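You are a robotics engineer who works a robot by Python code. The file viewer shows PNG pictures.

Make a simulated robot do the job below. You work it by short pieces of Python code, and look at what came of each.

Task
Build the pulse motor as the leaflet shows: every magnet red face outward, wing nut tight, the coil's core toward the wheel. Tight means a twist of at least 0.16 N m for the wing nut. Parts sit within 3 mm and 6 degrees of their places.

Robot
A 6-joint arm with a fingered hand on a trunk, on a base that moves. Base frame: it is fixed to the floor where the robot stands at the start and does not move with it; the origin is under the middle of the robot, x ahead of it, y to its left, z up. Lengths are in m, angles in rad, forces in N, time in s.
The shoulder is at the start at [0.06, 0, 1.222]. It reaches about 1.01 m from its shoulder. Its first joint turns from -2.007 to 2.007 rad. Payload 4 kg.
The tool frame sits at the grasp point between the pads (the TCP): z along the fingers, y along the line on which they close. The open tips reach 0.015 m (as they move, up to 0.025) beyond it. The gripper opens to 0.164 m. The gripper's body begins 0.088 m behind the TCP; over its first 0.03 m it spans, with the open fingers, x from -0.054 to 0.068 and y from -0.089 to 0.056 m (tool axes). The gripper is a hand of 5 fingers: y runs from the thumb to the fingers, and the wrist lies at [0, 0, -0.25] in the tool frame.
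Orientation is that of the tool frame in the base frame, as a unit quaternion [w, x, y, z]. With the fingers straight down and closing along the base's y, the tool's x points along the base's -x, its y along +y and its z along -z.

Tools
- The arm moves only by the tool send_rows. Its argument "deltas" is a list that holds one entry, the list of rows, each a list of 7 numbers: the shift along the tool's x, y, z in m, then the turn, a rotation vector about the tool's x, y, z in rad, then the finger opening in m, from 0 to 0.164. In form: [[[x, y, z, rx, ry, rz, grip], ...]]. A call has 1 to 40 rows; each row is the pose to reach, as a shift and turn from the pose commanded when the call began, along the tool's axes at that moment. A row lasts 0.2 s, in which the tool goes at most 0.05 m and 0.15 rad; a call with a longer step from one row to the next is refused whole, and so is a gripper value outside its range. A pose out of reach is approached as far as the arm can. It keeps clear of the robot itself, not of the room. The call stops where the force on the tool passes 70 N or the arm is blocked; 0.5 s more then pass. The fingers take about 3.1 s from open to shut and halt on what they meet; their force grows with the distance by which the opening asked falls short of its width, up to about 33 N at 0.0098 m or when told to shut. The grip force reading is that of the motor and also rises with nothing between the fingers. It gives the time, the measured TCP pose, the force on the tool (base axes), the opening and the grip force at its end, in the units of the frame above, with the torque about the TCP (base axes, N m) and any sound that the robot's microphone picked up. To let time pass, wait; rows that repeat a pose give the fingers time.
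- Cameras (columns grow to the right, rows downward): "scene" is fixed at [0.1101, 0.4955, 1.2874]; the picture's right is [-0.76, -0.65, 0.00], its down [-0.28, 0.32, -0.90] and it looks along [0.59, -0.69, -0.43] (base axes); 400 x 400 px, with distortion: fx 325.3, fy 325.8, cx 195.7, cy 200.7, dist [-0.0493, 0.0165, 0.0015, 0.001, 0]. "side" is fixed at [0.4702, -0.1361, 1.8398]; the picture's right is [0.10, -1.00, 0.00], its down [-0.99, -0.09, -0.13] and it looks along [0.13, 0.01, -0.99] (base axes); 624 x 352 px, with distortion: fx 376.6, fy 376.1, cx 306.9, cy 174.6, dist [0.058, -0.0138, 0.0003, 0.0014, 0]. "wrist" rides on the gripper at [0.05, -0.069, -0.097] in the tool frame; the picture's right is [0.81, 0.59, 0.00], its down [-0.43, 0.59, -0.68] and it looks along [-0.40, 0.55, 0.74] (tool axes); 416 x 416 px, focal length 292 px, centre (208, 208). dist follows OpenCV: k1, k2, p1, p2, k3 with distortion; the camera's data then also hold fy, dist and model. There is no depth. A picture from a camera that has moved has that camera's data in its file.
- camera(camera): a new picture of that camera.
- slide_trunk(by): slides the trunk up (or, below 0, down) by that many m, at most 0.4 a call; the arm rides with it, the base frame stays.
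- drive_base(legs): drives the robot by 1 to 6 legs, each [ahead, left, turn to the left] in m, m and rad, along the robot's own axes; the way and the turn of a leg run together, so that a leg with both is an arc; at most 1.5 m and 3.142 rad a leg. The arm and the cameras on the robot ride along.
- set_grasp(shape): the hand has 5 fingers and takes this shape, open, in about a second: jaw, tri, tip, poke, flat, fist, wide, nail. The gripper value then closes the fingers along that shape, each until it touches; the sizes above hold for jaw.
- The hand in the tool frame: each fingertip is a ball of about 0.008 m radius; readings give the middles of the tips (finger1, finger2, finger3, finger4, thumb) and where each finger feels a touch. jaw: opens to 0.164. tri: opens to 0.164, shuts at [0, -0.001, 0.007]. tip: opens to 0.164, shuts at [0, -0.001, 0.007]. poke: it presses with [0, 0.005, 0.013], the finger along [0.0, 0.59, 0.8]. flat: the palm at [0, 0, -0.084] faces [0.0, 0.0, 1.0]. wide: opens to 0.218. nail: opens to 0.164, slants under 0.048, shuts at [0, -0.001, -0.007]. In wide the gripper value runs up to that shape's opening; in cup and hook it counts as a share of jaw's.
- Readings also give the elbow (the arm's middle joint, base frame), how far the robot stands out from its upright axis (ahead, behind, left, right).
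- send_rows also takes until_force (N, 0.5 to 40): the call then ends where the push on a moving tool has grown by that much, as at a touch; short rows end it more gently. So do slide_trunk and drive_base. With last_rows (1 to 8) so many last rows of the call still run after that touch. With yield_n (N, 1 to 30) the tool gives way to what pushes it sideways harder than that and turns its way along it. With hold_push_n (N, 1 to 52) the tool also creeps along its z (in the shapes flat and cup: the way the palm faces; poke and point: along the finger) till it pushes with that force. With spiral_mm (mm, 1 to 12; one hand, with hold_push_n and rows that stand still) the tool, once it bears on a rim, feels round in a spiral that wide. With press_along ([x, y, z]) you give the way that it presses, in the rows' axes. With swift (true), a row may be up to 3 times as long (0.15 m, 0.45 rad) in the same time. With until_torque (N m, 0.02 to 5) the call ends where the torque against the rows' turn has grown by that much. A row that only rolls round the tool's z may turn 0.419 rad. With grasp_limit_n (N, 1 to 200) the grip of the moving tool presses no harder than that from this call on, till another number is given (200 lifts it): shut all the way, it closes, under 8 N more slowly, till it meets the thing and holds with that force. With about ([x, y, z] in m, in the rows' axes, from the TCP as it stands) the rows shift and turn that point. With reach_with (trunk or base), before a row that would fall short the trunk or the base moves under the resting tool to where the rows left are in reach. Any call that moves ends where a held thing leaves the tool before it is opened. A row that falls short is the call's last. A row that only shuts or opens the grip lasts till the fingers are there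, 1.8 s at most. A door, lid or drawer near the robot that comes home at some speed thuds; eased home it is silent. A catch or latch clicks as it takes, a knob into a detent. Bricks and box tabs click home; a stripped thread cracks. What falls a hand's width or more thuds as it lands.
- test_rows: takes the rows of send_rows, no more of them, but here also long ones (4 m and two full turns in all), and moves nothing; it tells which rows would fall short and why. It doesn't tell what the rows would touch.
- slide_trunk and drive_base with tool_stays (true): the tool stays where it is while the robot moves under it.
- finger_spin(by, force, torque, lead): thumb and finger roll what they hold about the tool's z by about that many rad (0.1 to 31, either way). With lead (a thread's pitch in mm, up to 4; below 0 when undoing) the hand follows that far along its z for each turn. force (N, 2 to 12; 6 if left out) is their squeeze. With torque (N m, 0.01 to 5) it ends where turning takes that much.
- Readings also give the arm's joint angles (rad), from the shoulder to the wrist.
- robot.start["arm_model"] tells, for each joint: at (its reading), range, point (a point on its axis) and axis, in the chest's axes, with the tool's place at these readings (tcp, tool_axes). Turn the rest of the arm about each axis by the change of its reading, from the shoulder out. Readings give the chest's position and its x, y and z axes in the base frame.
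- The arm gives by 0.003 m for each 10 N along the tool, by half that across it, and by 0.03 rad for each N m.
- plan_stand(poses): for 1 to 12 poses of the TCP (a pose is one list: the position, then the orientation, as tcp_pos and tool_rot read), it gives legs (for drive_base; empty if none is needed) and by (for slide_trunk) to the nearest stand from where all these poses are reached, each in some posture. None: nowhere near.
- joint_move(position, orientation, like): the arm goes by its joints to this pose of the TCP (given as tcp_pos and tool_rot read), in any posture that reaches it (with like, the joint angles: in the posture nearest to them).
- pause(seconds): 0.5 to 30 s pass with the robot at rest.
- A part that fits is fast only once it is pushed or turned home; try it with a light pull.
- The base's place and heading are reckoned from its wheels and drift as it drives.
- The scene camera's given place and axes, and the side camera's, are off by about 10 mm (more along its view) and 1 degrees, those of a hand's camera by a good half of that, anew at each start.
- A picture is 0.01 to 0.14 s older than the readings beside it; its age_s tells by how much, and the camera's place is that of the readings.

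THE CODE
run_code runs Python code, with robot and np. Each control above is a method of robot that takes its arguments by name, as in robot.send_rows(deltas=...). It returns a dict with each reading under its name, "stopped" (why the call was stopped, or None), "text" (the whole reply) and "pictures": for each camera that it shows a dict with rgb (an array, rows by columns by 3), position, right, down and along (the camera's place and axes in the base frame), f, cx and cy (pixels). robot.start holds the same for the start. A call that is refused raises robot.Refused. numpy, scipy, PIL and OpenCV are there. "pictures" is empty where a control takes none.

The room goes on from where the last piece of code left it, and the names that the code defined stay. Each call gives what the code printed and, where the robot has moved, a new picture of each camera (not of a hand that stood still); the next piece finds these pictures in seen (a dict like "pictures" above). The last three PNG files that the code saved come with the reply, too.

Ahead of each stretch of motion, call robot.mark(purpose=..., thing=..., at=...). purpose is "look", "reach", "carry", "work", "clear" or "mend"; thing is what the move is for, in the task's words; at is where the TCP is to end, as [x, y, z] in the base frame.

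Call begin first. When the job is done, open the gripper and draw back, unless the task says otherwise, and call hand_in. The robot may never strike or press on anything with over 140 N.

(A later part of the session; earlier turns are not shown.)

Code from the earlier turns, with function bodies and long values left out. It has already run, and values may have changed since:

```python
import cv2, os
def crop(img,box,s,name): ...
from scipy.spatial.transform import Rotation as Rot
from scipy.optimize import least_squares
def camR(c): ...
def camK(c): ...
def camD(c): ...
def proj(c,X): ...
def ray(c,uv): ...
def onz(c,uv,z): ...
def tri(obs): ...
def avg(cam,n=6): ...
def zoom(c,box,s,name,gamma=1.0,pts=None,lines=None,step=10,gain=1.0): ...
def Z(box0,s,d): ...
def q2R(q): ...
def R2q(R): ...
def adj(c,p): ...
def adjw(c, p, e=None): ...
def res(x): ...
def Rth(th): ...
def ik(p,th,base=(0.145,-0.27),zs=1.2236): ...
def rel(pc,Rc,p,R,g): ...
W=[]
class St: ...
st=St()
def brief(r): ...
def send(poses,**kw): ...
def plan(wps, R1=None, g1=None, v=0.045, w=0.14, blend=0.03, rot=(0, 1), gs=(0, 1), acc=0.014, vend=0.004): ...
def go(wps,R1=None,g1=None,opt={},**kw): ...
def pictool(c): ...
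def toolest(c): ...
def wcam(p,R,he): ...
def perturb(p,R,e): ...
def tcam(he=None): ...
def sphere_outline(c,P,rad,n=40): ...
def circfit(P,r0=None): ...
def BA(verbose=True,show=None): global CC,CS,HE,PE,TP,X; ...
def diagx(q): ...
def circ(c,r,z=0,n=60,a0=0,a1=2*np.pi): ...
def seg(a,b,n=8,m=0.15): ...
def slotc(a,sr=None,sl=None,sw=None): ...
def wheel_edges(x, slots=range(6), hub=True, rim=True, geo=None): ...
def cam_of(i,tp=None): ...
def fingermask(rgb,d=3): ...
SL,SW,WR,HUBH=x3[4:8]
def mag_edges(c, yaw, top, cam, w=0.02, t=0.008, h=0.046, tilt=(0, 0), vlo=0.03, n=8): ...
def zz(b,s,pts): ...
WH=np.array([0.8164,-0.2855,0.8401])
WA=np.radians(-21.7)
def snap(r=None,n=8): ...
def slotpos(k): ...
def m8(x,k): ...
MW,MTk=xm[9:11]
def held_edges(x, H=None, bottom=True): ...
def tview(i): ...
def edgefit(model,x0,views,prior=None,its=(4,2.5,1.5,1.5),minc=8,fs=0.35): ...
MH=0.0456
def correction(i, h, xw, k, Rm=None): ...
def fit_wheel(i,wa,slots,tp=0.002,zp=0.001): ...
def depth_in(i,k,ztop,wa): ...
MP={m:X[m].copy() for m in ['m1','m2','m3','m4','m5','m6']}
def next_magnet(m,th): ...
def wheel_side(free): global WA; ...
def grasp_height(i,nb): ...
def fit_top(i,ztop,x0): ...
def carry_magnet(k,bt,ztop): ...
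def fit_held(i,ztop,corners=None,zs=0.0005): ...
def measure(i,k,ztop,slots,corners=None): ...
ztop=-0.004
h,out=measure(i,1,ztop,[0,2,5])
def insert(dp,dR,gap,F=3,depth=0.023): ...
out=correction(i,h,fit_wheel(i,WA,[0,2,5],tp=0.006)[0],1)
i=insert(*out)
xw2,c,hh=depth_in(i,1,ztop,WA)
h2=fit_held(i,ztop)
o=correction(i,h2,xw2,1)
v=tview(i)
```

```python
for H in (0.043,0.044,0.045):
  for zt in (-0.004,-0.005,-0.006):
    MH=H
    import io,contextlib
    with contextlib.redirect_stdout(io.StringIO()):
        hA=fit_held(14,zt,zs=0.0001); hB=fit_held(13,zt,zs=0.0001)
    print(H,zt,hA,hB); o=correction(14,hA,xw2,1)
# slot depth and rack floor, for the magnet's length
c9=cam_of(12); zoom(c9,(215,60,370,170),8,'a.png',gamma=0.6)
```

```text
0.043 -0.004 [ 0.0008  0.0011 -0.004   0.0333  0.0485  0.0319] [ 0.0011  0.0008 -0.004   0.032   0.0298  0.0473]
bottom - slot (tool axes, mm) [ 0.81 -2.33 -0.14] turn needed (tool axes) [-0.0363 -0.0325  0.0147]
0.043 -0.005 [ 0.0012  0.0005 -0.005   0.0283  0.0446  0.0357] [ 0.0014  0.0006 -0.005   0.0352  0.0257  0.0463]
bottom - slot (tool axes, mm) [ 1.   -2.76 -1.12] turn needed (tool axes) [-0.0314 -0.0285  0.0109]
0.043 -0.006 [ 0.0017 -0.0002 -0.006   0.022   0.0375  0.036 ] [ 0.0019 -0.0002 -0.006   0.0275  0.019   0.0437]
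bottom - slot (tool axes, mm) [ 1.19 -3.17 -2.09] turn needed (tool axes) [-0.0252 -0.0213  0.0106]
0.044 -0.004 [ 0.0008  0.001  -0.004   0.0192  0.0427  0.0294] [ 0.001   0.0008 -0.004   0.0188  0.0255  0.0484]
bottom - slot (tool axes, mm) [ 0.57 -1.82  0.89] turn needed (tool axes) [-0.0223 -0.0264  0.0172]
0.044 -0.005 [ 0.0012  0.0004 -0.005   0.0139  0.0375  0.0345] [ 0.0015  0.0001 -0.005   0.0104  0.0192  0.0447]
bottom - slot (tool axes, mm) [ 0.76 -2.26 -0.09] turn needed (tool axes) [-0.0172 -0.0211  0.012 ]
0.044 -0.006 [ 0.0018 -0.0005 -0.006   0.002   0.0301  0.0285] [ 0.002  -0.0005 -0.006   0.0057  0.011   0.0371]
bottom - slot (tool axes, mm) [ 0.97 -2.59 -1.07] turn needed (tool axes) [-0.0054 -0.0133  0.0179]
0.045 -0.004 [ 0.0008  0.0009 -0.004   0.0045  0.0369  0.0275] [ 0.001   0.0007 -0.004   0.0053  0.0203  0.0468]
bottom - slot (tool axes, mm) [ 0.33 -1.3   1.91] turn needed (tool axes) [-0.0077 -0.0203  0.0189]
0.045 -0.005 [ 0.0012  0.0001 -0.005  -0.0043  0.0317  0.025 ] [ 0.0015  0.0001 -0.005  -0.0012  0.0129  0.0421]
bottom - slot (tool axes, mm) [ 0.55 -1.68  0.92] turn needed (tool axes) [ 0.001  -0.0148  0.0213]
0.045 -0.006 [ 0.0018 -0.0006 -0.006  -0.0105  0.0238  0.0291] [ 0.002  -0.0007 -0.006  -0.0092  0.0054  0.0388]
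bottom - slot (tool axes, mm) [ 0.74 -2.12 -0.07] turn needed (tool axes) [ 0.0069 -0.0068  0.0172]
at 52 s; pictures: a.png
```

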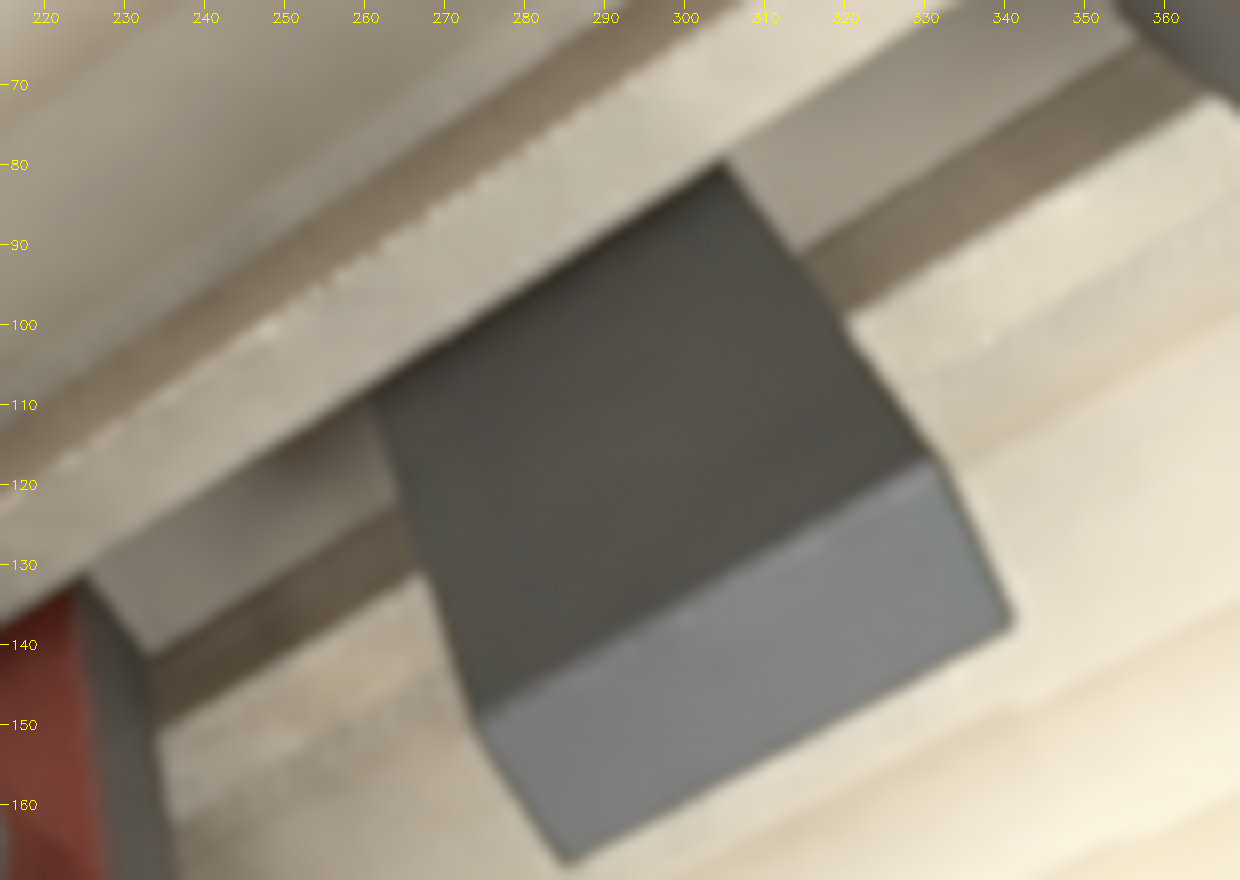

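```python
MH=0.0445; ztop=-0.0055
h=fit_held(14,ztop,zs=0.0001); dp,dR,gap=correction(14,h,xw2,1); dp=dp+st.R@[0,0.0002,0]; print(dp,gap)
pA=st.p+dp; RA=dR@st.R
robot.mark(purpose="mend",thing="magnet",at=list((pA-[0,0,0.021]).round(4)))
ps=[(st.p+0.3*dp+[0,0,0.003],st.R,st.g),(pA+[0,0,0.0035],RA,st.g)]+[(pA-[0,0,d],RA,st.g) for d in (-0.002,0.0,0.002,0.005,0.009,0.013,0.017,0.02,0.0215)]
z0=toolest(W[14])[0][2]
r=send(ps,until_force=3); st.R=RA; i=snap()
if r['stopped']: st.p=np.r_[pA[:2],toolest(W[i])[0][2]]
print(z0-toolest(W[i])[0][2]); xw2,c,hh=depth_in(i,1,ztop,WA); zoom(W[i],(110,60,416,300),4,'a.png',gamma=0.8,step=20);
```

```text
start {'ab': array([225. , 128.7]), 'at': array([227.5, 183.5])} [ 0.0015 -0.0002 -0.0055 -0.0095  0.0206  0.015 ]
  edges 68 of 71 med|r| 0.20
  held [ 0.0015 -0.0001 -0.0055 -0.0001  0.0304  0.0283] pinch y -0.0001333967377879489 by tips 0.00047499999999999973
bottom - slot (tool axes, mm) [ 0.75 -2.16 -0.07] turn needed (tool axes) [-0.0032 -0.0136  0.018 ]
[-0.0018 -0.0012  0.    ] 7.010502183879552e-05
t 54.8 p [0.8696, -0.2422, 0.8574] th -140.7 zax [-0.018  0.024 -1.   ] F [0.2, 1.1, 1.8] T [-0.05, 0.01, -0.03] w 0.0083 ff 13.8 | stopped: None
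    touch: [-, [0.0066, 0.0037, 0.0064], [-0.0067, 0.0031, 0.0059], -, [-0.0002, -0.0056, 0.0061]]
    joints allow a turn about the tool's z of: [0.524, -5.411]
W 15 est [ 0.8706 -0.242   0.8577] est-cmd [ 0.001  -0.0008  0.0002] [-0.0019 -0.006  -0.0018] pic-read [-0.0006  0.0006  0.0001]
0.02122777288913713
  edges 89 of 145 med|r| 0.12
  edges 29 of 31 med|r| 0.22
wheel [ 0.8159 -0.286   0.8407 -0.0092  0.0054 -0.3827] -21.928200351461744 held [ 0.0016 -0.0002 -0.0052 -0.0004  0.0265 -0.0314] top over wheel face 0.02289235755680431 radius 0.07014215304502934
at 55 s; pictures: scene, wrist, side, a.png
```

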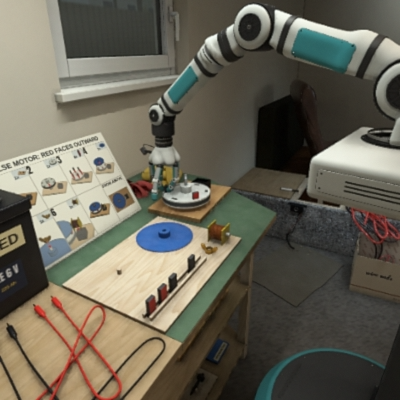

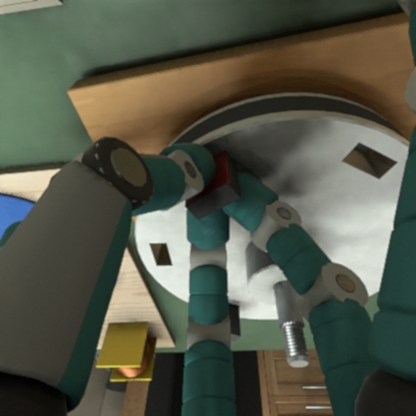

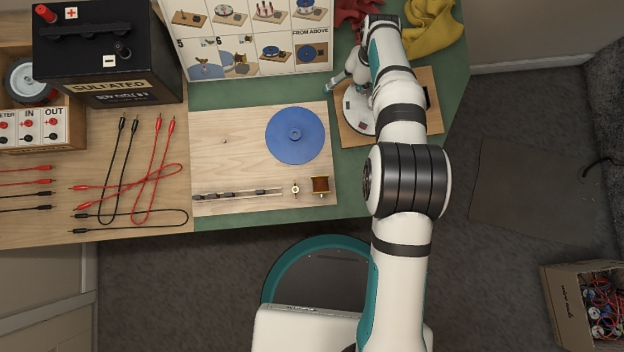

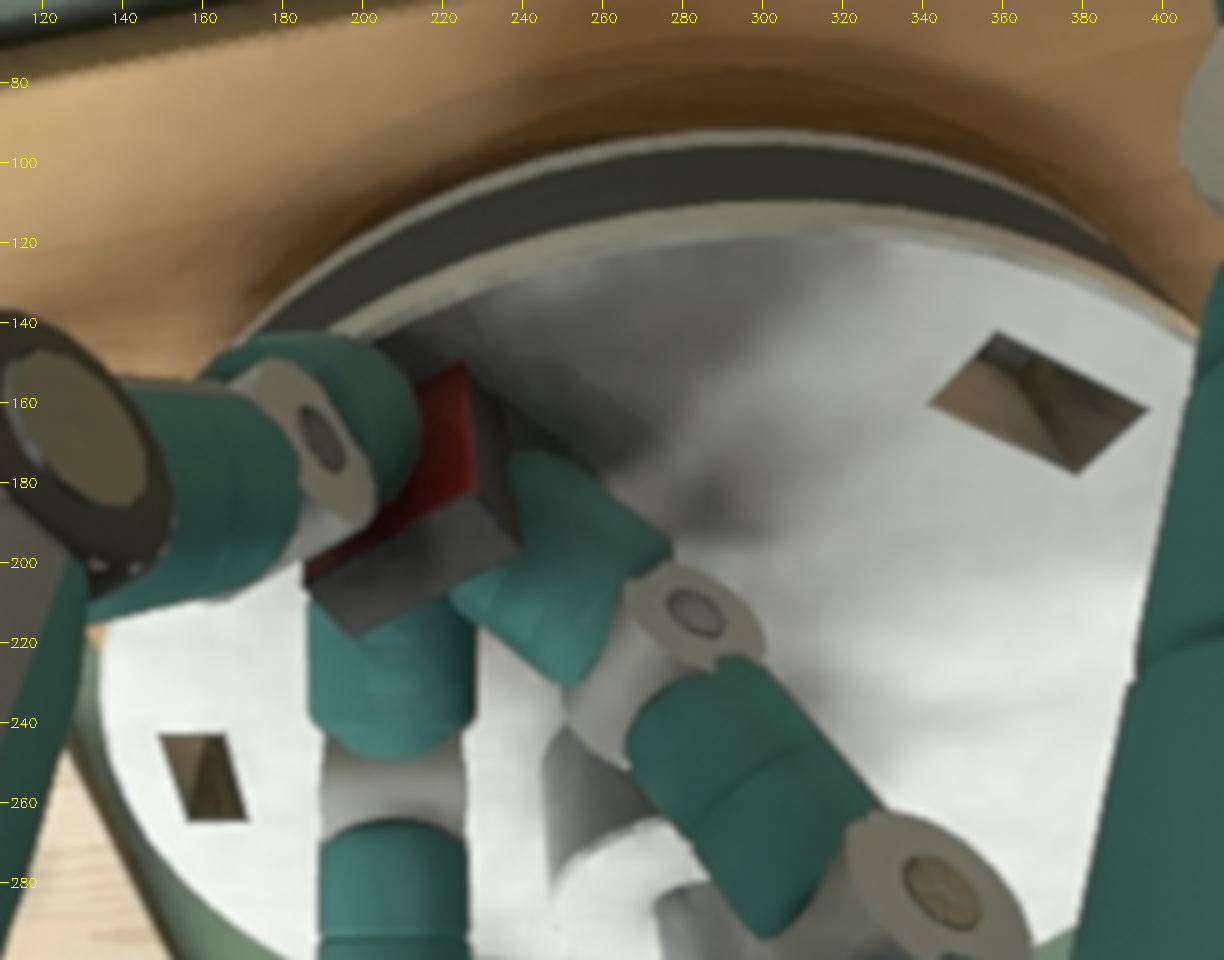

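```python
MH=0.0457
def next_magnet(m,th):
    R=Rth(th); tgt=MP[m]+R@[0,0.0006,0.003]
    ps=[(st.p.copy(),st.R,0.028)]; st.g=0.028
    ps+=plan([np.r_[st.p[:2],0.935],np.r_[tgt[:2],0.935],tgt],R,0.028,blend=[0.035,0.055],rot=(0.16,0.86),acc=0.011,vend=0.003)
    robot.mark(purpose="reach",thing="magnet",at=list(tgt.round(4)))
    ps+=[(tgt,R,0.0)]
    print(len(ps),'rows'); r=send(ps,grasp_limit_n=14); print(r['fingertips'])
    i=snap(); zoom(W[i],(100,0,416,290),4,'a.png',gamma=0.7,step=20); return i
i=next_magnet('m2',10.6)
sd=avg('side'); zoom(sd,(335,60,435,145),8,'b.png')
wheel_side([0,2,4,5]); ztop=grasp_height(i,'m1'); print(ztop)
```

```text
30 rows
t 63.2 p [0.5262, 0.122, 0.8301] th 10.7 zax [-0.002  0.001 -1.   ] F [0.3, 0.1, -0.1] T [0.02, 0.0, 0.0] w 0.0084 ff 14.2 | stopped: None
    touch: [-, [0.0055, 0.0056, 0.0062], [-0.006, 0.0045, 0.0075], -, [0.0004, -0.0056, 0.0055]]
    joints allow a turn about the tool's z of: [2.269, -3.665]
[[0.1109, -0.0367, -0.0093], [0.0073, 0.0099, 0.0064], [-0.0075, 0.0109, 0.0065], [-0.108, -0.0345, -0.0066], [0.0004, -0.0105, 0.0064]]
W 16 est [0.5269 0.1216 0.8299] est-cmd [-0.0004 -0.     -0.0015] [-0.0002  0.0021  0.0011] pic-read [-0.0011 -0.0004 -0.0009]
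  edges 120 of 120 med|r| 0.09
wheel from side [ 0.8161 -0.2857] -22.56740362237564
  edges 40 of 40 med|r| 0.25
neighbour off [-0.0012  0.001   0.0005] 10.543881364703786
-0.005060611862749087
at 63 s; pictures: scene, wrist, side, a.png, b.png
```

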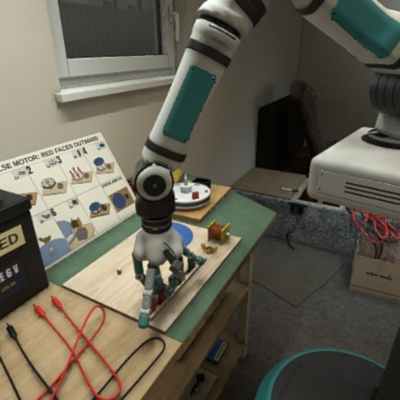

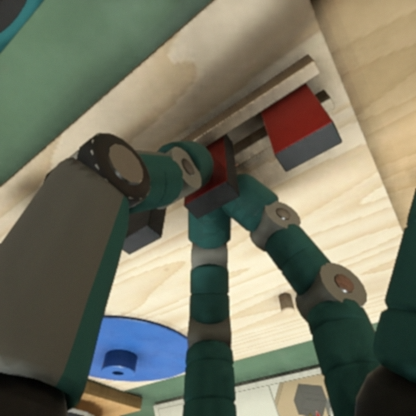

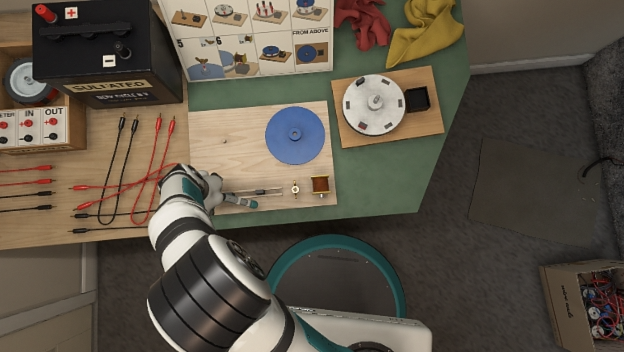

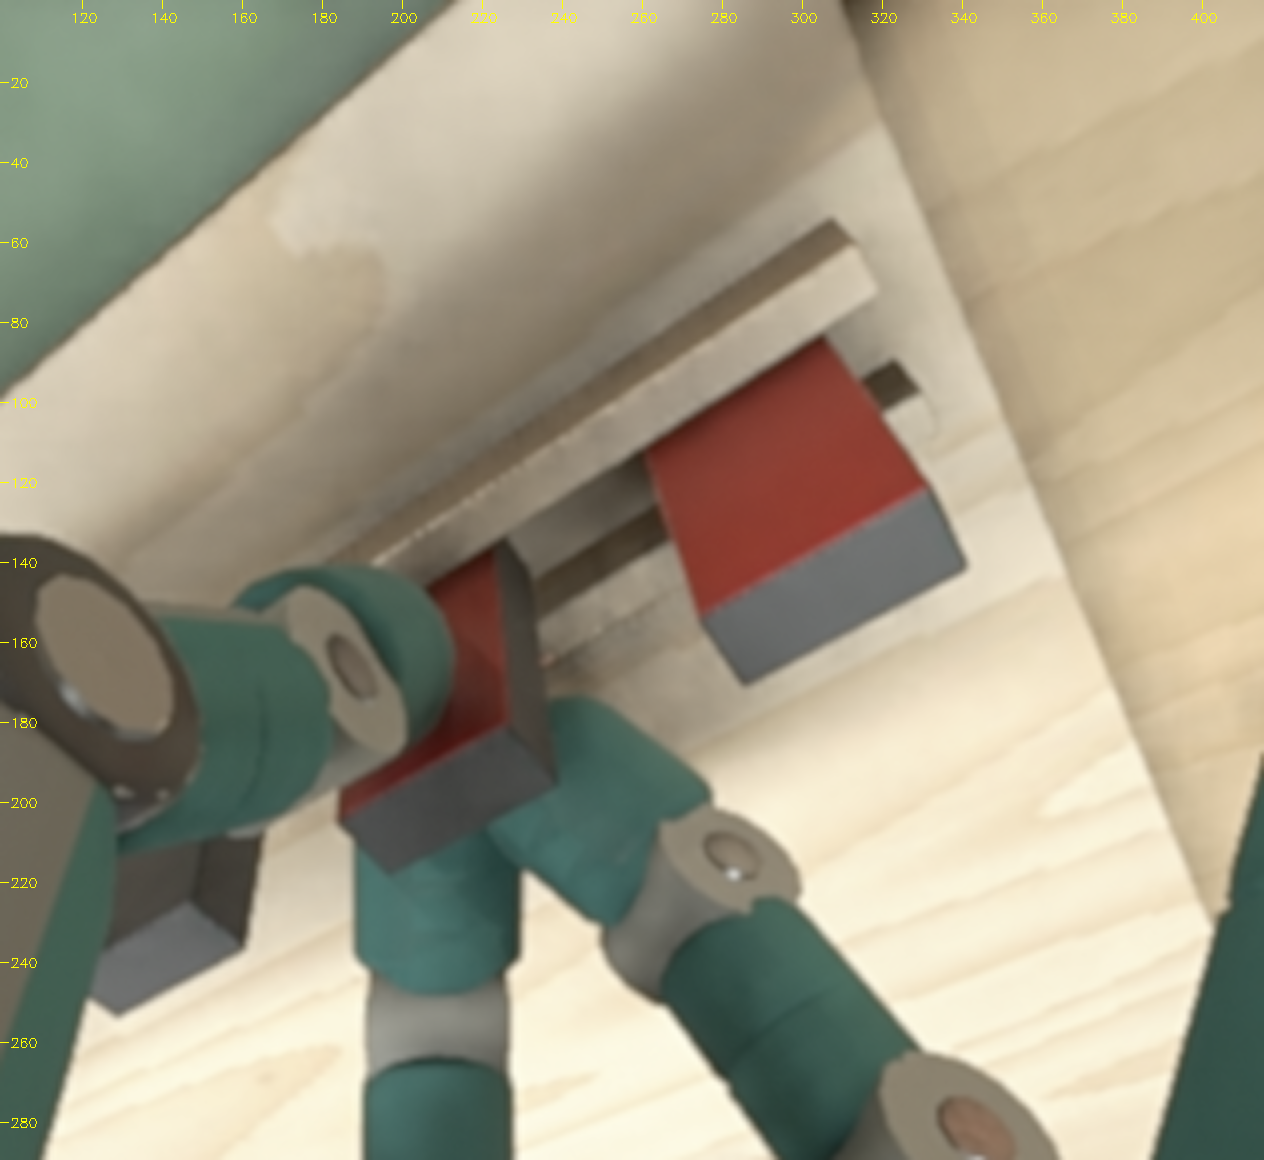

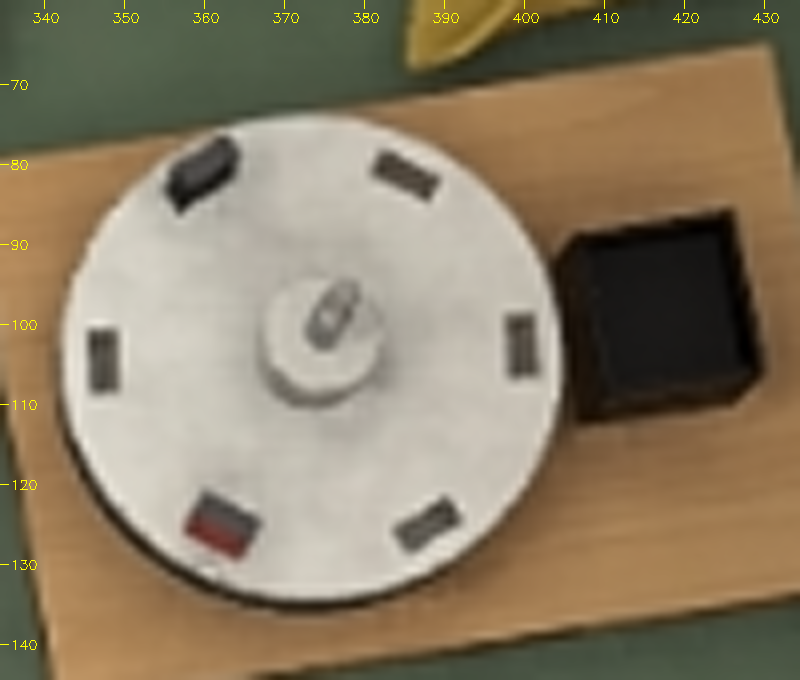

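```python
def fit_held(i,ztop,corners=None,zs=0.0005):
    v=tview(i); a=v['rgb']; red=(a[...,0]>1.55*a[...,1])&(a[...,0]>1.55*a[...,2])&(a[...,0]>20); box=np.zeros_like(red); box[105:215,170:240]=True; red&=box
    n,lab,stt,_=cv2.connectedComponentsWithStats(red.astype(np.uint8)); red=lab==(1+np.argmax(stt[1:,4]))
    ys,xs=np.nonzero(red); j=np.argmin(ys-0.5*xs); ab=np.array([xs[j],ys[j]-0.3])
    xr=xs[ys>160]; yr=ys[ys>160]; j=np.argmax(xr+0.6*yr); at=np.array([xr[j]-0.5,yr[j]+1.5])
    obs={'ab':ab,'at':at} if corners is None else corners
    w,t=MW/2,MTk/2; L=dict(at=[w,-t,0],bt=[w,t,0],ct=[-w,t,0],dt=[-w,-t,0],ab=[w,-t,MH],bb=[w,t,MH])
    f=lambda x:np.r_[(proj(v,np.array([L[k] for k in obs])@Rot.from_rotvec(x[3:]).as_matrix().T+x[:3])-np.array(list(obs.values()))).ravel(),(x[2]-ztop)/0.0001,(x[5]-0.015)/0.02]
    x0=least_squares(f,[-0.001,-0.002,ztop,0,0,0],x_scale='jac').x
    tp=W[i]['tips']; yp=0.5*(tp[4,1]+0.5*(tp[1,1]+tp[2,1]))-0.0002
    pin=lambda x:(x[:3]+Rot.from_rotvec(x[3:]).as_matrix()@[0,0,0.0065-ztop])[1]
    h=edgefit(lambda x,k:held_edges(x),x0,[v],prior=lambda x:[(x[2]-ztop)/(0.3*zs),(pin(x)-yp)/0.0002,(x[5]-0.01)/0.012],minc=3,its=(2.2,1.5,1.5))
    print('  held',h,'pinch y',pin(h),'by tips',yp); return h
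def fit_wheel(i,wa,slots,tp=0.002,zp=0.001,own=None,ap=None):
    c=cam_of(i); c['mask']=fingermask(c['rgb']); x0=np.r_[WH,0,0,wa]
    P=circ(WH,WR,WH[2],150); d=(WH-c['position'])[:2]; u=(P[:,:2]-WH[:2])@d/np.linalg.norm(d); j=np.argmax(u); sel=(j+np.arange(-42,43))%150
    def model(x,k):
        E=wheel_edges(x,slots=slots,hub=False,rim=True); return E[:-1]+[(E[-1][0][sel],0)]
    pr=lambda x:np.r_[x[3:5]/tp,(x[2]-WH[2])/zp,(x[:2]-WH[:2])/0.002,(x[5]-wa)/(ap or 1)]
    x=edgefit(model,x0,[c],prior=pr,its=(6,4,3,1.5,1.5))
    return x,c
def measure(i,k,ztop,slots,corners=None):
    h=fit_held(i,ztop,corners); xw,c=fit_wheel(i,WA,slots,tp=0.004,ap=0.002); print('  wheel',xw,np.degrees(xw[5]))
    out=correction(i,h,xw,k); print('  dp',out[0],'gap',out[2]); v=tview(i)
    zoom(v,(160,100,250,225),8,'a.png',gamma=0.7,lines=[proj(v,P) for P,s in held_edges(h)]+[proj(c,P) for P,s in wheel_edges(xw,slots=[k],rim=False,hub=False)])
    zoom(v,(120,60,416,300),4,'b.png',gamma=0.8,step=20,lines=[proj(c,P) for P,s in wheel_edges(xw)])
    return h,out
ztop=-0.0063
i=carry_magnet(2,(0.0015,-0.0005),ztop)
h,out=measure(i,2,ztop,[0])
```

```text
t 67.3 p [0.8064, -0.216, 0.8862] th -82.5 zax [ 0.004 -0.002 -1.   ] F [0.2, -0.4, -0.7] T [-0.03, -0.03, 0.04] w 0.0082 ff 13.8 | stopped: None
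    touch: [-, [0.0053, 0.0053, 0.0062], [-0.0061, 0.0041, 0.0061], -, [0.0001, -0.0054, 0.006]]
    joints allow a turn about the tool's z of: [1.396, -4.538]
[[0.0951, -0.0302, 0.0027], [0.0073, 0.0099, 0.0064], [-0.0069, 0.0094, 0.0062], [-0.0949, -0.0315, 0.002], [0.0004, -0.0105, 0.0064]]
W 17 est [ 0.8067 -0.2157  0.8856] est-cmd [0.0009 0.0001 0.0001] [-0.0012 -0.0027  0.0004] pic-read [-0.0021  0.0009 -0.0016]
  edges 63 of 71 med|r| 0.20
  held [ 0.0019 -0.0016 -0.0062 -0.0434  0.0091  0.0232] pinch y -0.0010438312975414373 by tips -0.000625
  edges 26 of 115 med|r| 0.16
  wheel [ 0.8165 -0.2851  0.8415 -0.001  -0.0024 -0.3939] -22.56740362237564
bottom - slot (tool axes, mm) [ 1.68  1.31 -4.78] turn needed (tool axes) [ 0.045  -0.0115 -0.0227]
  dp [-0.0011 -0.0007  0.    ] gap 0.00478491744548315
at 67 s; pictures: scene, wrist, side, a.png, b.png
```

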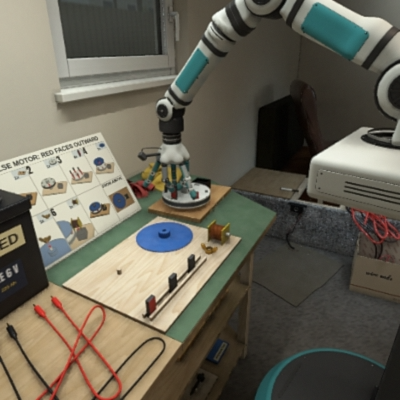

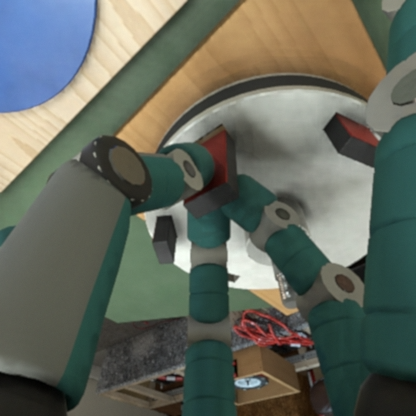

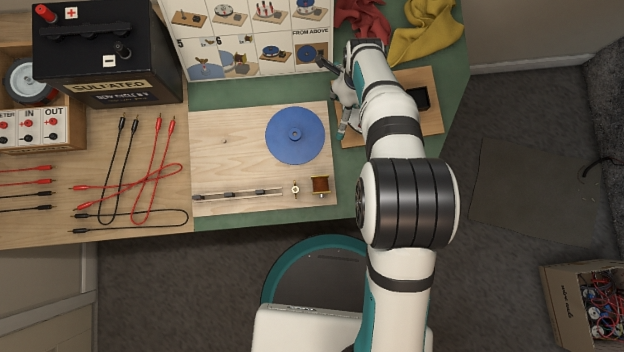

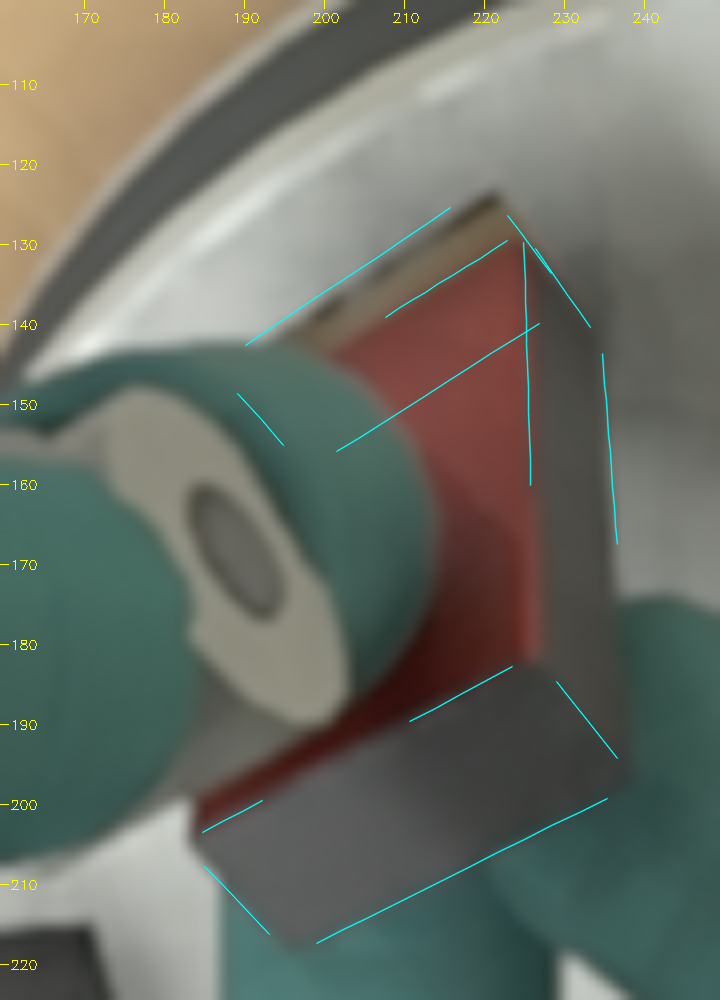

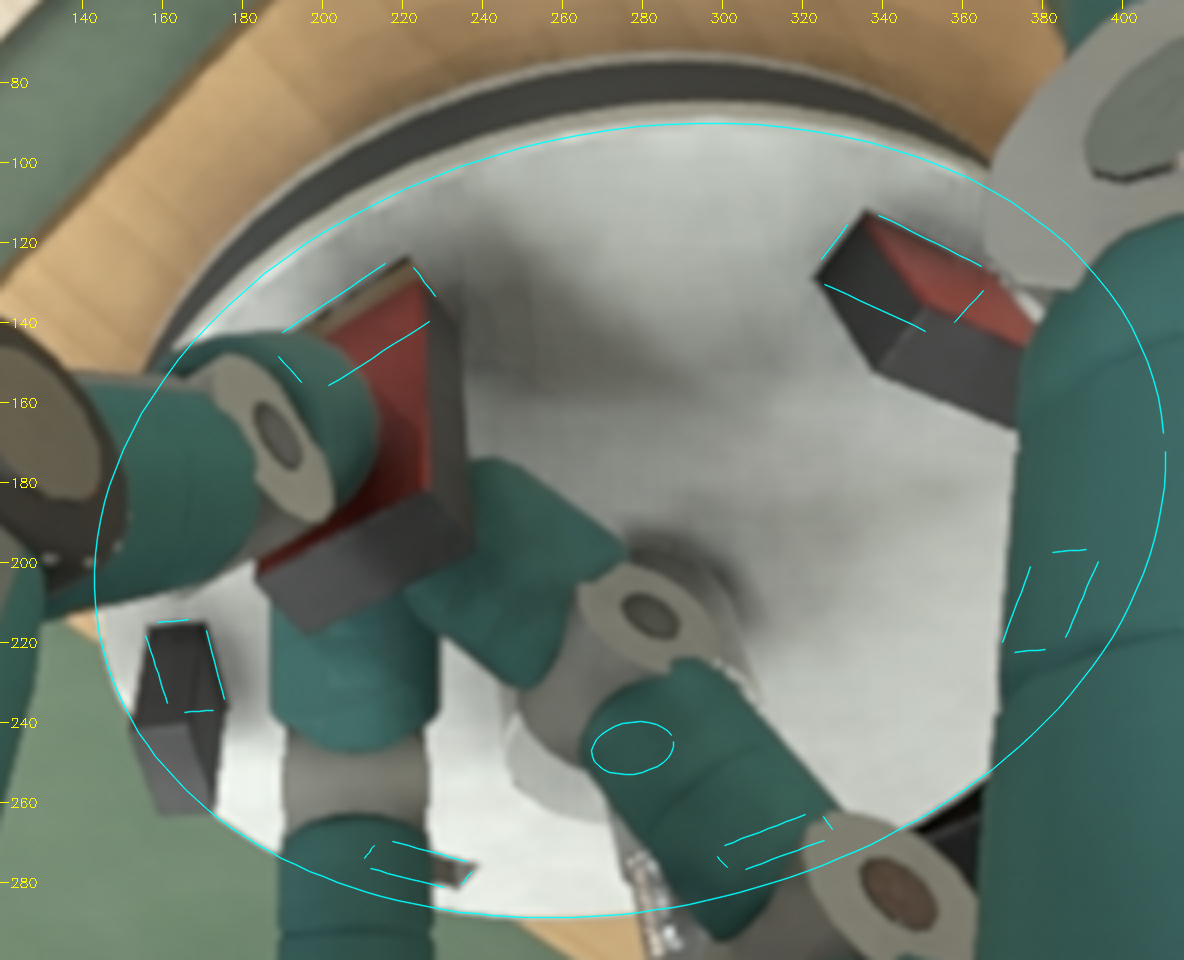

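```python
t=robot.test_rows(deltas=[[[0,0,0,0,0,0,0.0]]]); print(t['text']); 
import json,re
def tips_now():
    t=robot.test_rows(deltas=[[[0,0,0,0,0,0,st.g]]]); P=np.array(json.loads(re.search(r'\(base frame\): (\[\[.*\]\])',t['text']).group(1))); return (P-st.p)@st.R
print(tips_now())
sc=avg('scene'); zoom(sc,(140,130,230,215),10,'c.png',gamma=0.7)
def band(x,c,zb,rb):
    d=(c['position']-x[:3])[:2]; a=np.arctan2(d[1],d[0]); R=Rot.from_rotvec([x[3],x[4],0]).as_matrix()
    return [(circ((0,0),r,z,40,a-0.6,a+0.6)@R.T+x[:3],0) for z,r in zip(zb,rb)]
cal=[]
for j,sl,wa in ((10,[1,2,4],-21.6),(13,[0,2,5],-21.7),(7,range(6),-21.6)):
    xw,c=fit_wheel(j,np.radians(wa),sl,tp=0.004)
    cal.append((xw,c))
zb=edgefit(lambda x,k:band(cal[k][0],cal[k][1],x[:2],[WR,WR]),[-0.0045,-0.022],[c for _,c in cal],its=(3,2,1.5)); print(zb)
def fit_wheel2(i,k,full=[],tp=0.004,ap=0.002,own=True):
    c=cam_of(i); c['mask']=fingermask(c['rgb']); x0=np.r_[WH,0,0,WA]
    P=circ(WH,WR,WH[2],150); d=(WH-c['position'])[:2]; u=(P[:,:2]-WH[:2])@d/np.linalg.norm(d); j=np.argmax(u); sel=(j+np.arange(-42,43))%150
    def model(x,kk):
        E=wheel_edges(x,slots=full,hub=False,rim=True); E=E[:-1]+[(E[-1][0][sel],0)]+band(x,c,zb,[WR,WR])
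        sl=lambda j:wheel_edges(x,slots=[j%6],hub=False,rim=False)
        if own: e=sl(k); E+=[(e[0][0][:6],0)]
        if (k-1)%6 not in full: e=sl(k-1); E+=[e[0],e[1]]
        if (k+1)%6 not in full: e=sl(k+1); E+=[e[3]]
        return E
    pr=lambda x:np.r_[x[3:5]/tp,(x[2]-WH[2])/0.001,(x[:2]-WH[:2])/0.002,(x[5]-WA)/ap]
    x=edgefit(model,x0,[c],prior=pr,its=(3,2,1.5,1.5)); return x,c,model(x,0)
def measure(i,k,ztop,full,corners=None):
    h=fit_held(i,ztop,corners); xw,c,E=fit_wheel2(i,k,full); print('  wheel',xw,np.degrees(xw[5]))
    out=correction(i,h,xw,k); print('  dp',out[0],'gap',out[2]); v=tview(i)
    zoom(v,(160,100,250,225),8,'a.png',gamma=0.7,lines=[proj(v,P) for P,s in held_edges(h)]+[proj(c,P) for P,s in wheel_edges(xw,slots=[k],rim=False,hub=False)])
    zoom(v,(120,60,416,300),4,'b.png',gamma=0.8,step=20,lines=[proj(c,P) for P,s in E])
    return h,out
h,out=measure(17,2,ztop,[4])
```

```text
every row is in reach
fingertips at the last pose, as now bent (base frame): [[0.896, -0.174, 0.882], [0.814, -0.225, 0.879], [0.8, -0.226, 0.879], [0.707, -0.198, 0.882], [0.804, -0.205, 0.879]]
[[ 0.0949 -0.0298  0.0035]
 [ 0.0069  0.0102  0.0065]
 [-0.0071  0.0094  0.0065]
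 [-0.0957 -0.0304  0.0035]
 [-0.0004 -0.0109  0.0065]]
  edges 134 of 175 med|r| 0.10
  edges 132 of 175 med|r| 0.11
  edges 265 of 265 med|r| 0.11
  edges 240 of 240 med|r| 0.21
[-0.0084 -0.0231]
  edges 63 of 71 med|r| 0.20
  held [ 0.0019 -0.0016 -0.0062 -0.0434  0.0091  0.0232] pinch y -0.0010438312975414373 by tips -0.000625
  edges 141 of 221 med|r| 0.19
  wheel [ 0.8168 -0.2856  0.8415  0.0018 -0.001  -0.3937] -22.55873484602441
bottom - slot (tool axes, mm) [ 1.43  0.78 -4.59] turn needed (tool axes) [ 0.045  -0.0115 -0.0229]
  dp [-0.0008 -0.0012  0.    ] gap 0.004590705446516075
at 67 s; pictures: scene, wrist, side, c.png, a.png, b.png
```

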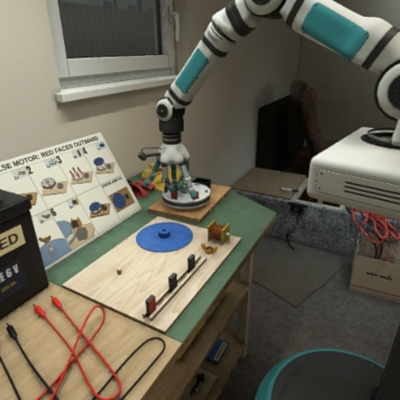

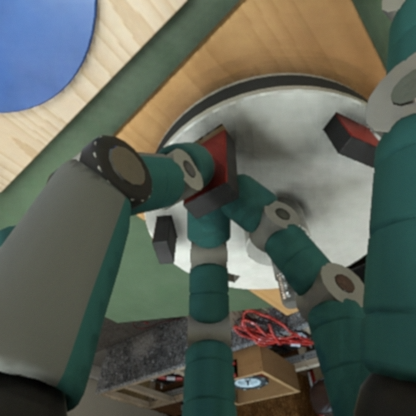

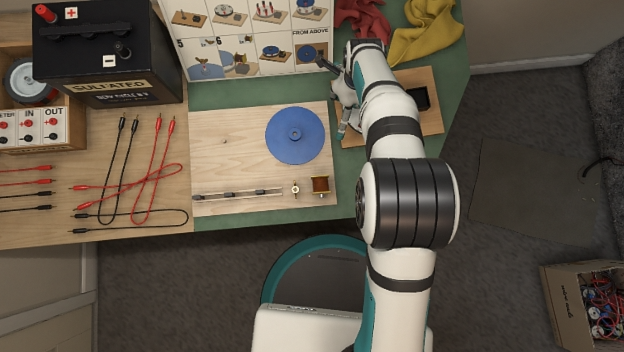

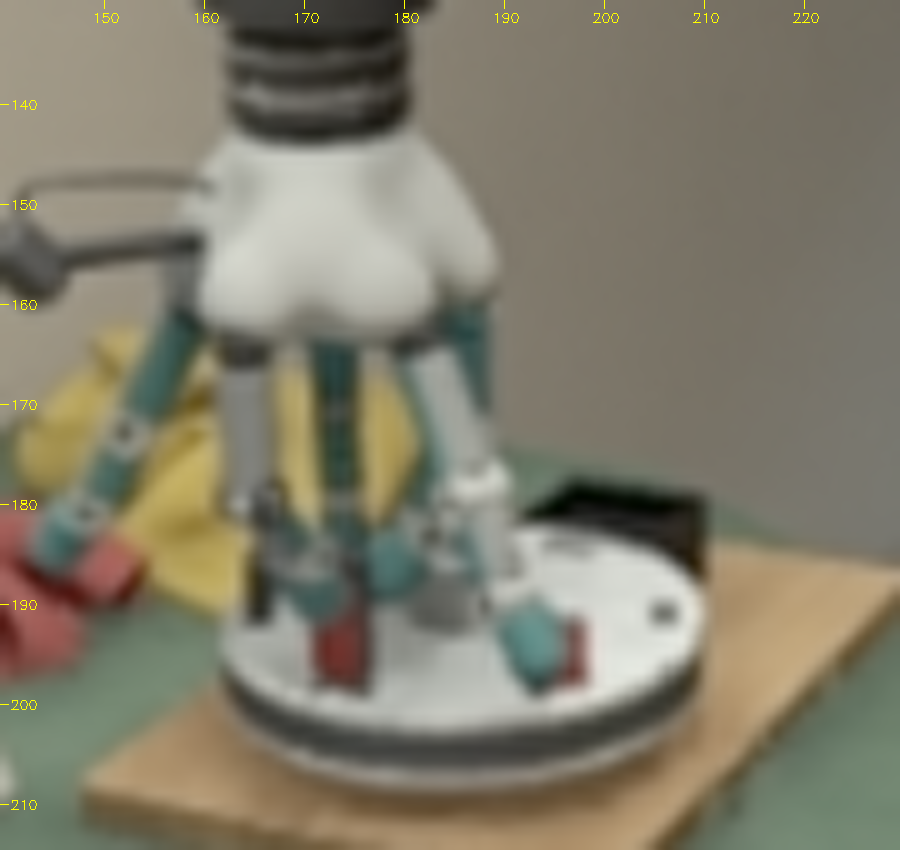

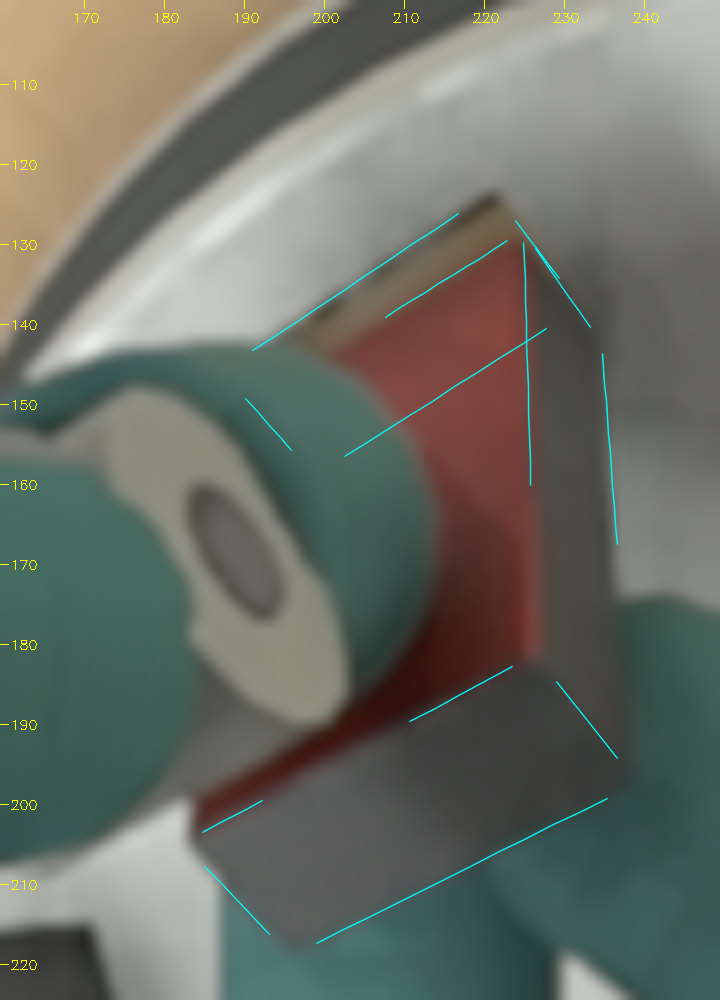

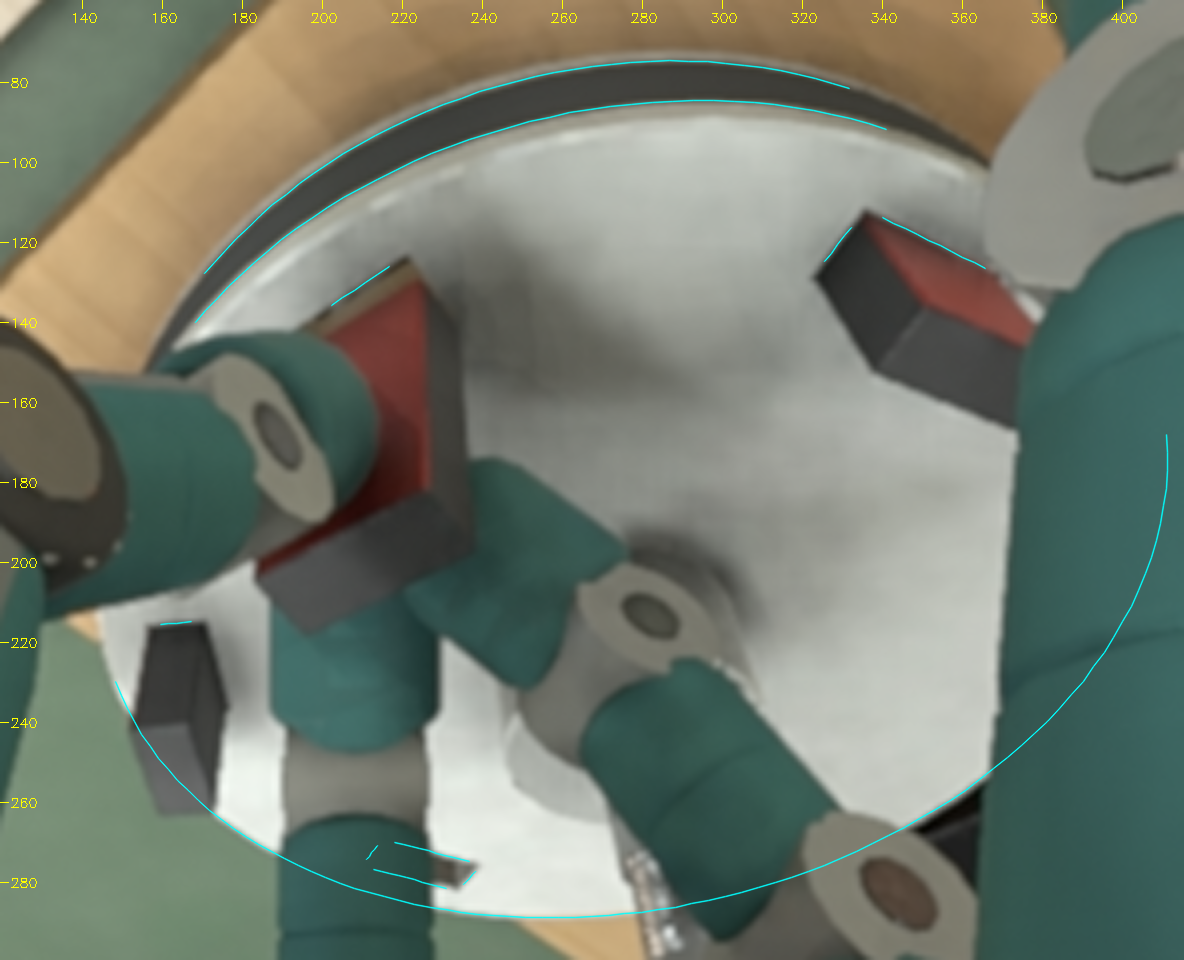

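```python
def insert(dp,dR,gap,F=3,depth=0.0225):
    pA=st.p+dp; RA=dR@st.R; sl=RA@np.array([-0.34,0.47,0])
    seq=[(-0.75*gap,-0.002),(-0.0022,-0.002),(-0.0008,-0.0008),(0.0006,0.0006),(0.002,0.0012),(0.005,0.0004),(0.009,0),(0.013,0),(0.017,0),(0.0205,0),(depth,0)]
    robot.mark(purpose="carry",thing="magnet",at=list((pA-[0,0,gap+depth]).round(4)))
    z0=toolest(W[-1])[0][2]
    r=send([(pA-[0,0,gap+d]+sl*e,RA,st.g) for d,e in seq],until_force=F); st.R=RA
    i=snap()
    if r['stopped']: st.p=np.r_[pA[:2],toolest(W[i])[0][2]]
    print('sunk into slot',z0-toolest(W[i])[0][2]-gap)
    zoom(W[i],(110,60,416,300),4,'a.png',gamma=0.8,step=20); return i
def recorr(i,h,k,full,ft=0.7,yaw=None):
    # keep the foot where it was measured, trust the tilt only in part
    h=h.copy(); bt=h[:3]+Rot.from_rotvec(h[3:]).as_matrix()@[0,0,MH]; h[3:5]*=ft
    if yaw is not None: h[5]=yaw
    h[:3]=bt-Rot.from_rotvec(h[3:]).as_matrix()@[0,0,MH]
    return correction(i,h,fit_wheel2(i,k,full)[0],k)
i=insert(*recorr(17,h,2,[4],yaw=0.015))
```

```text
edges 141 of 221 med|r| 0.19
bottom - slot (tool axes, mm) [ 1.43  0.78 -4.59] turn needed (tool axes) [ 0.0319 -0.0088 -0.0147]
t 69.9 p [0.806, -0.2174, 0.8593] th -81.7 zax [-0.008  0.028 -1.   ] F [-0.1, 0.3, -0.1] T [-0.05, 0.02, 0.02] w 0.0087 ff 14.1 | stopped: None
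    touch: [-, [0.0061, 0.005, 0.0059], [-0.0062, 0.0036, 0.0053], -, [0.0004, -0.0064, 0.0066]]
    joints allow a turn about the tool's z of: [1.396, -4.363]
W 18 est [ 0.8061 -0.2162  0.8593] est-cmd [0.0013 0.0003 0.0009] [-0.0023 -0.0046 -0.0002] pic-read [-0.0024  0.0027 -0.0005]
sunk into slot 0.02178047761282975
at 70 s; pictures: scene, wrist, side, a.png
```

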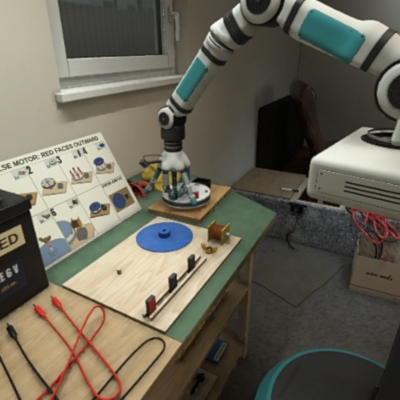

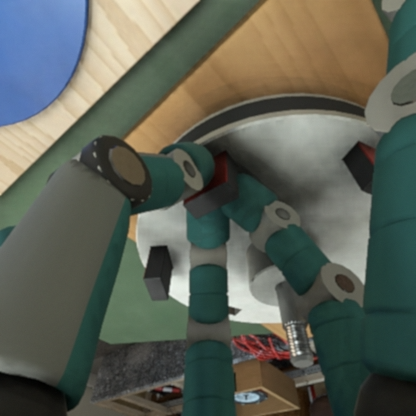

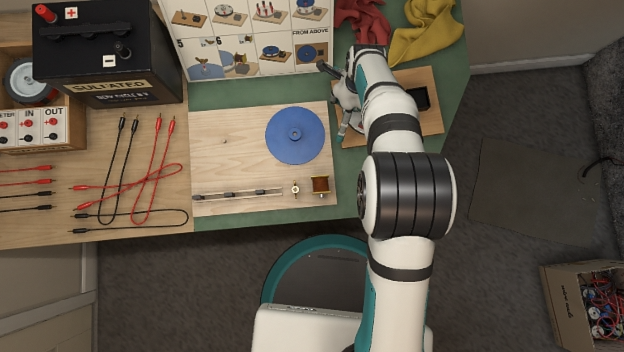

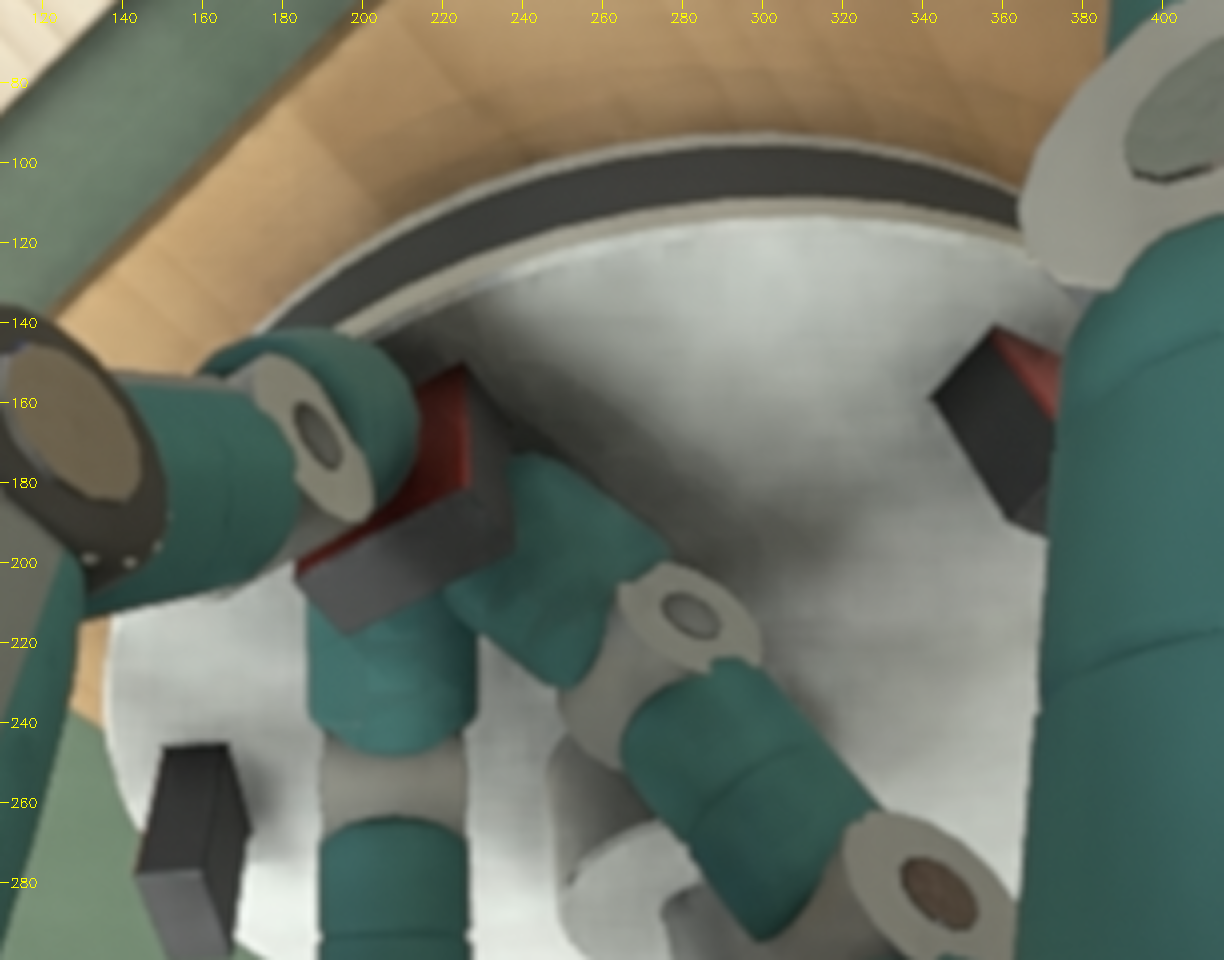

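```python
st.p=st.p+[0.0006,0,0.0]
i=next_magnet('m1',10.6)
sd=avg('side'); zoom(sd,(335,60,435,145),8,'b.png')
wheel_side([0,4,5]); print(toolest(W[i])[0][2]-0.8344)
```

```text
21 rows
t 76.5 p [0.5182, 0.1636, 0.8309] th 10.4 zax [ 0.002 -0.001 -1.   ] F [-0.3, 0.5, 1.3] T [-0.03, -0.02, 0.01] w 0.0077 ff 13.3 | stopped: None
    touch: [-, [0.0048, 0.0045, 0.0066], [-0.0053, 0.0045, 0.0068], -, [0.0007, -0.006, 0.0058]]
    joints allow a turn about the tool's z of: [2.269, -3.665]
[[0.1083, -0.0353, -0.006], [0.0065, 0.01, 0.0069], [-0.0073, 0.0104, 0.0055], [-0.1088, -0.0348, -0.0064], [0.0002, -0.0116, 0.0054]]
W 19 est [0.5191 0.1639 0.8307] est-cmd [-0.0008  0.0008 -0.0007] [-0.0021 -0.0021 -0.004 ] pic-read [-0.0007  0.001  -0.0009]
  edges 90 of 90 med|r| 0.00
wheel from side [ 0.816  -0.2856] -22.667106107494387
-0.0037050203732270637
at 77 s; pictures: scene, wrist, side, a.png, b.png
```

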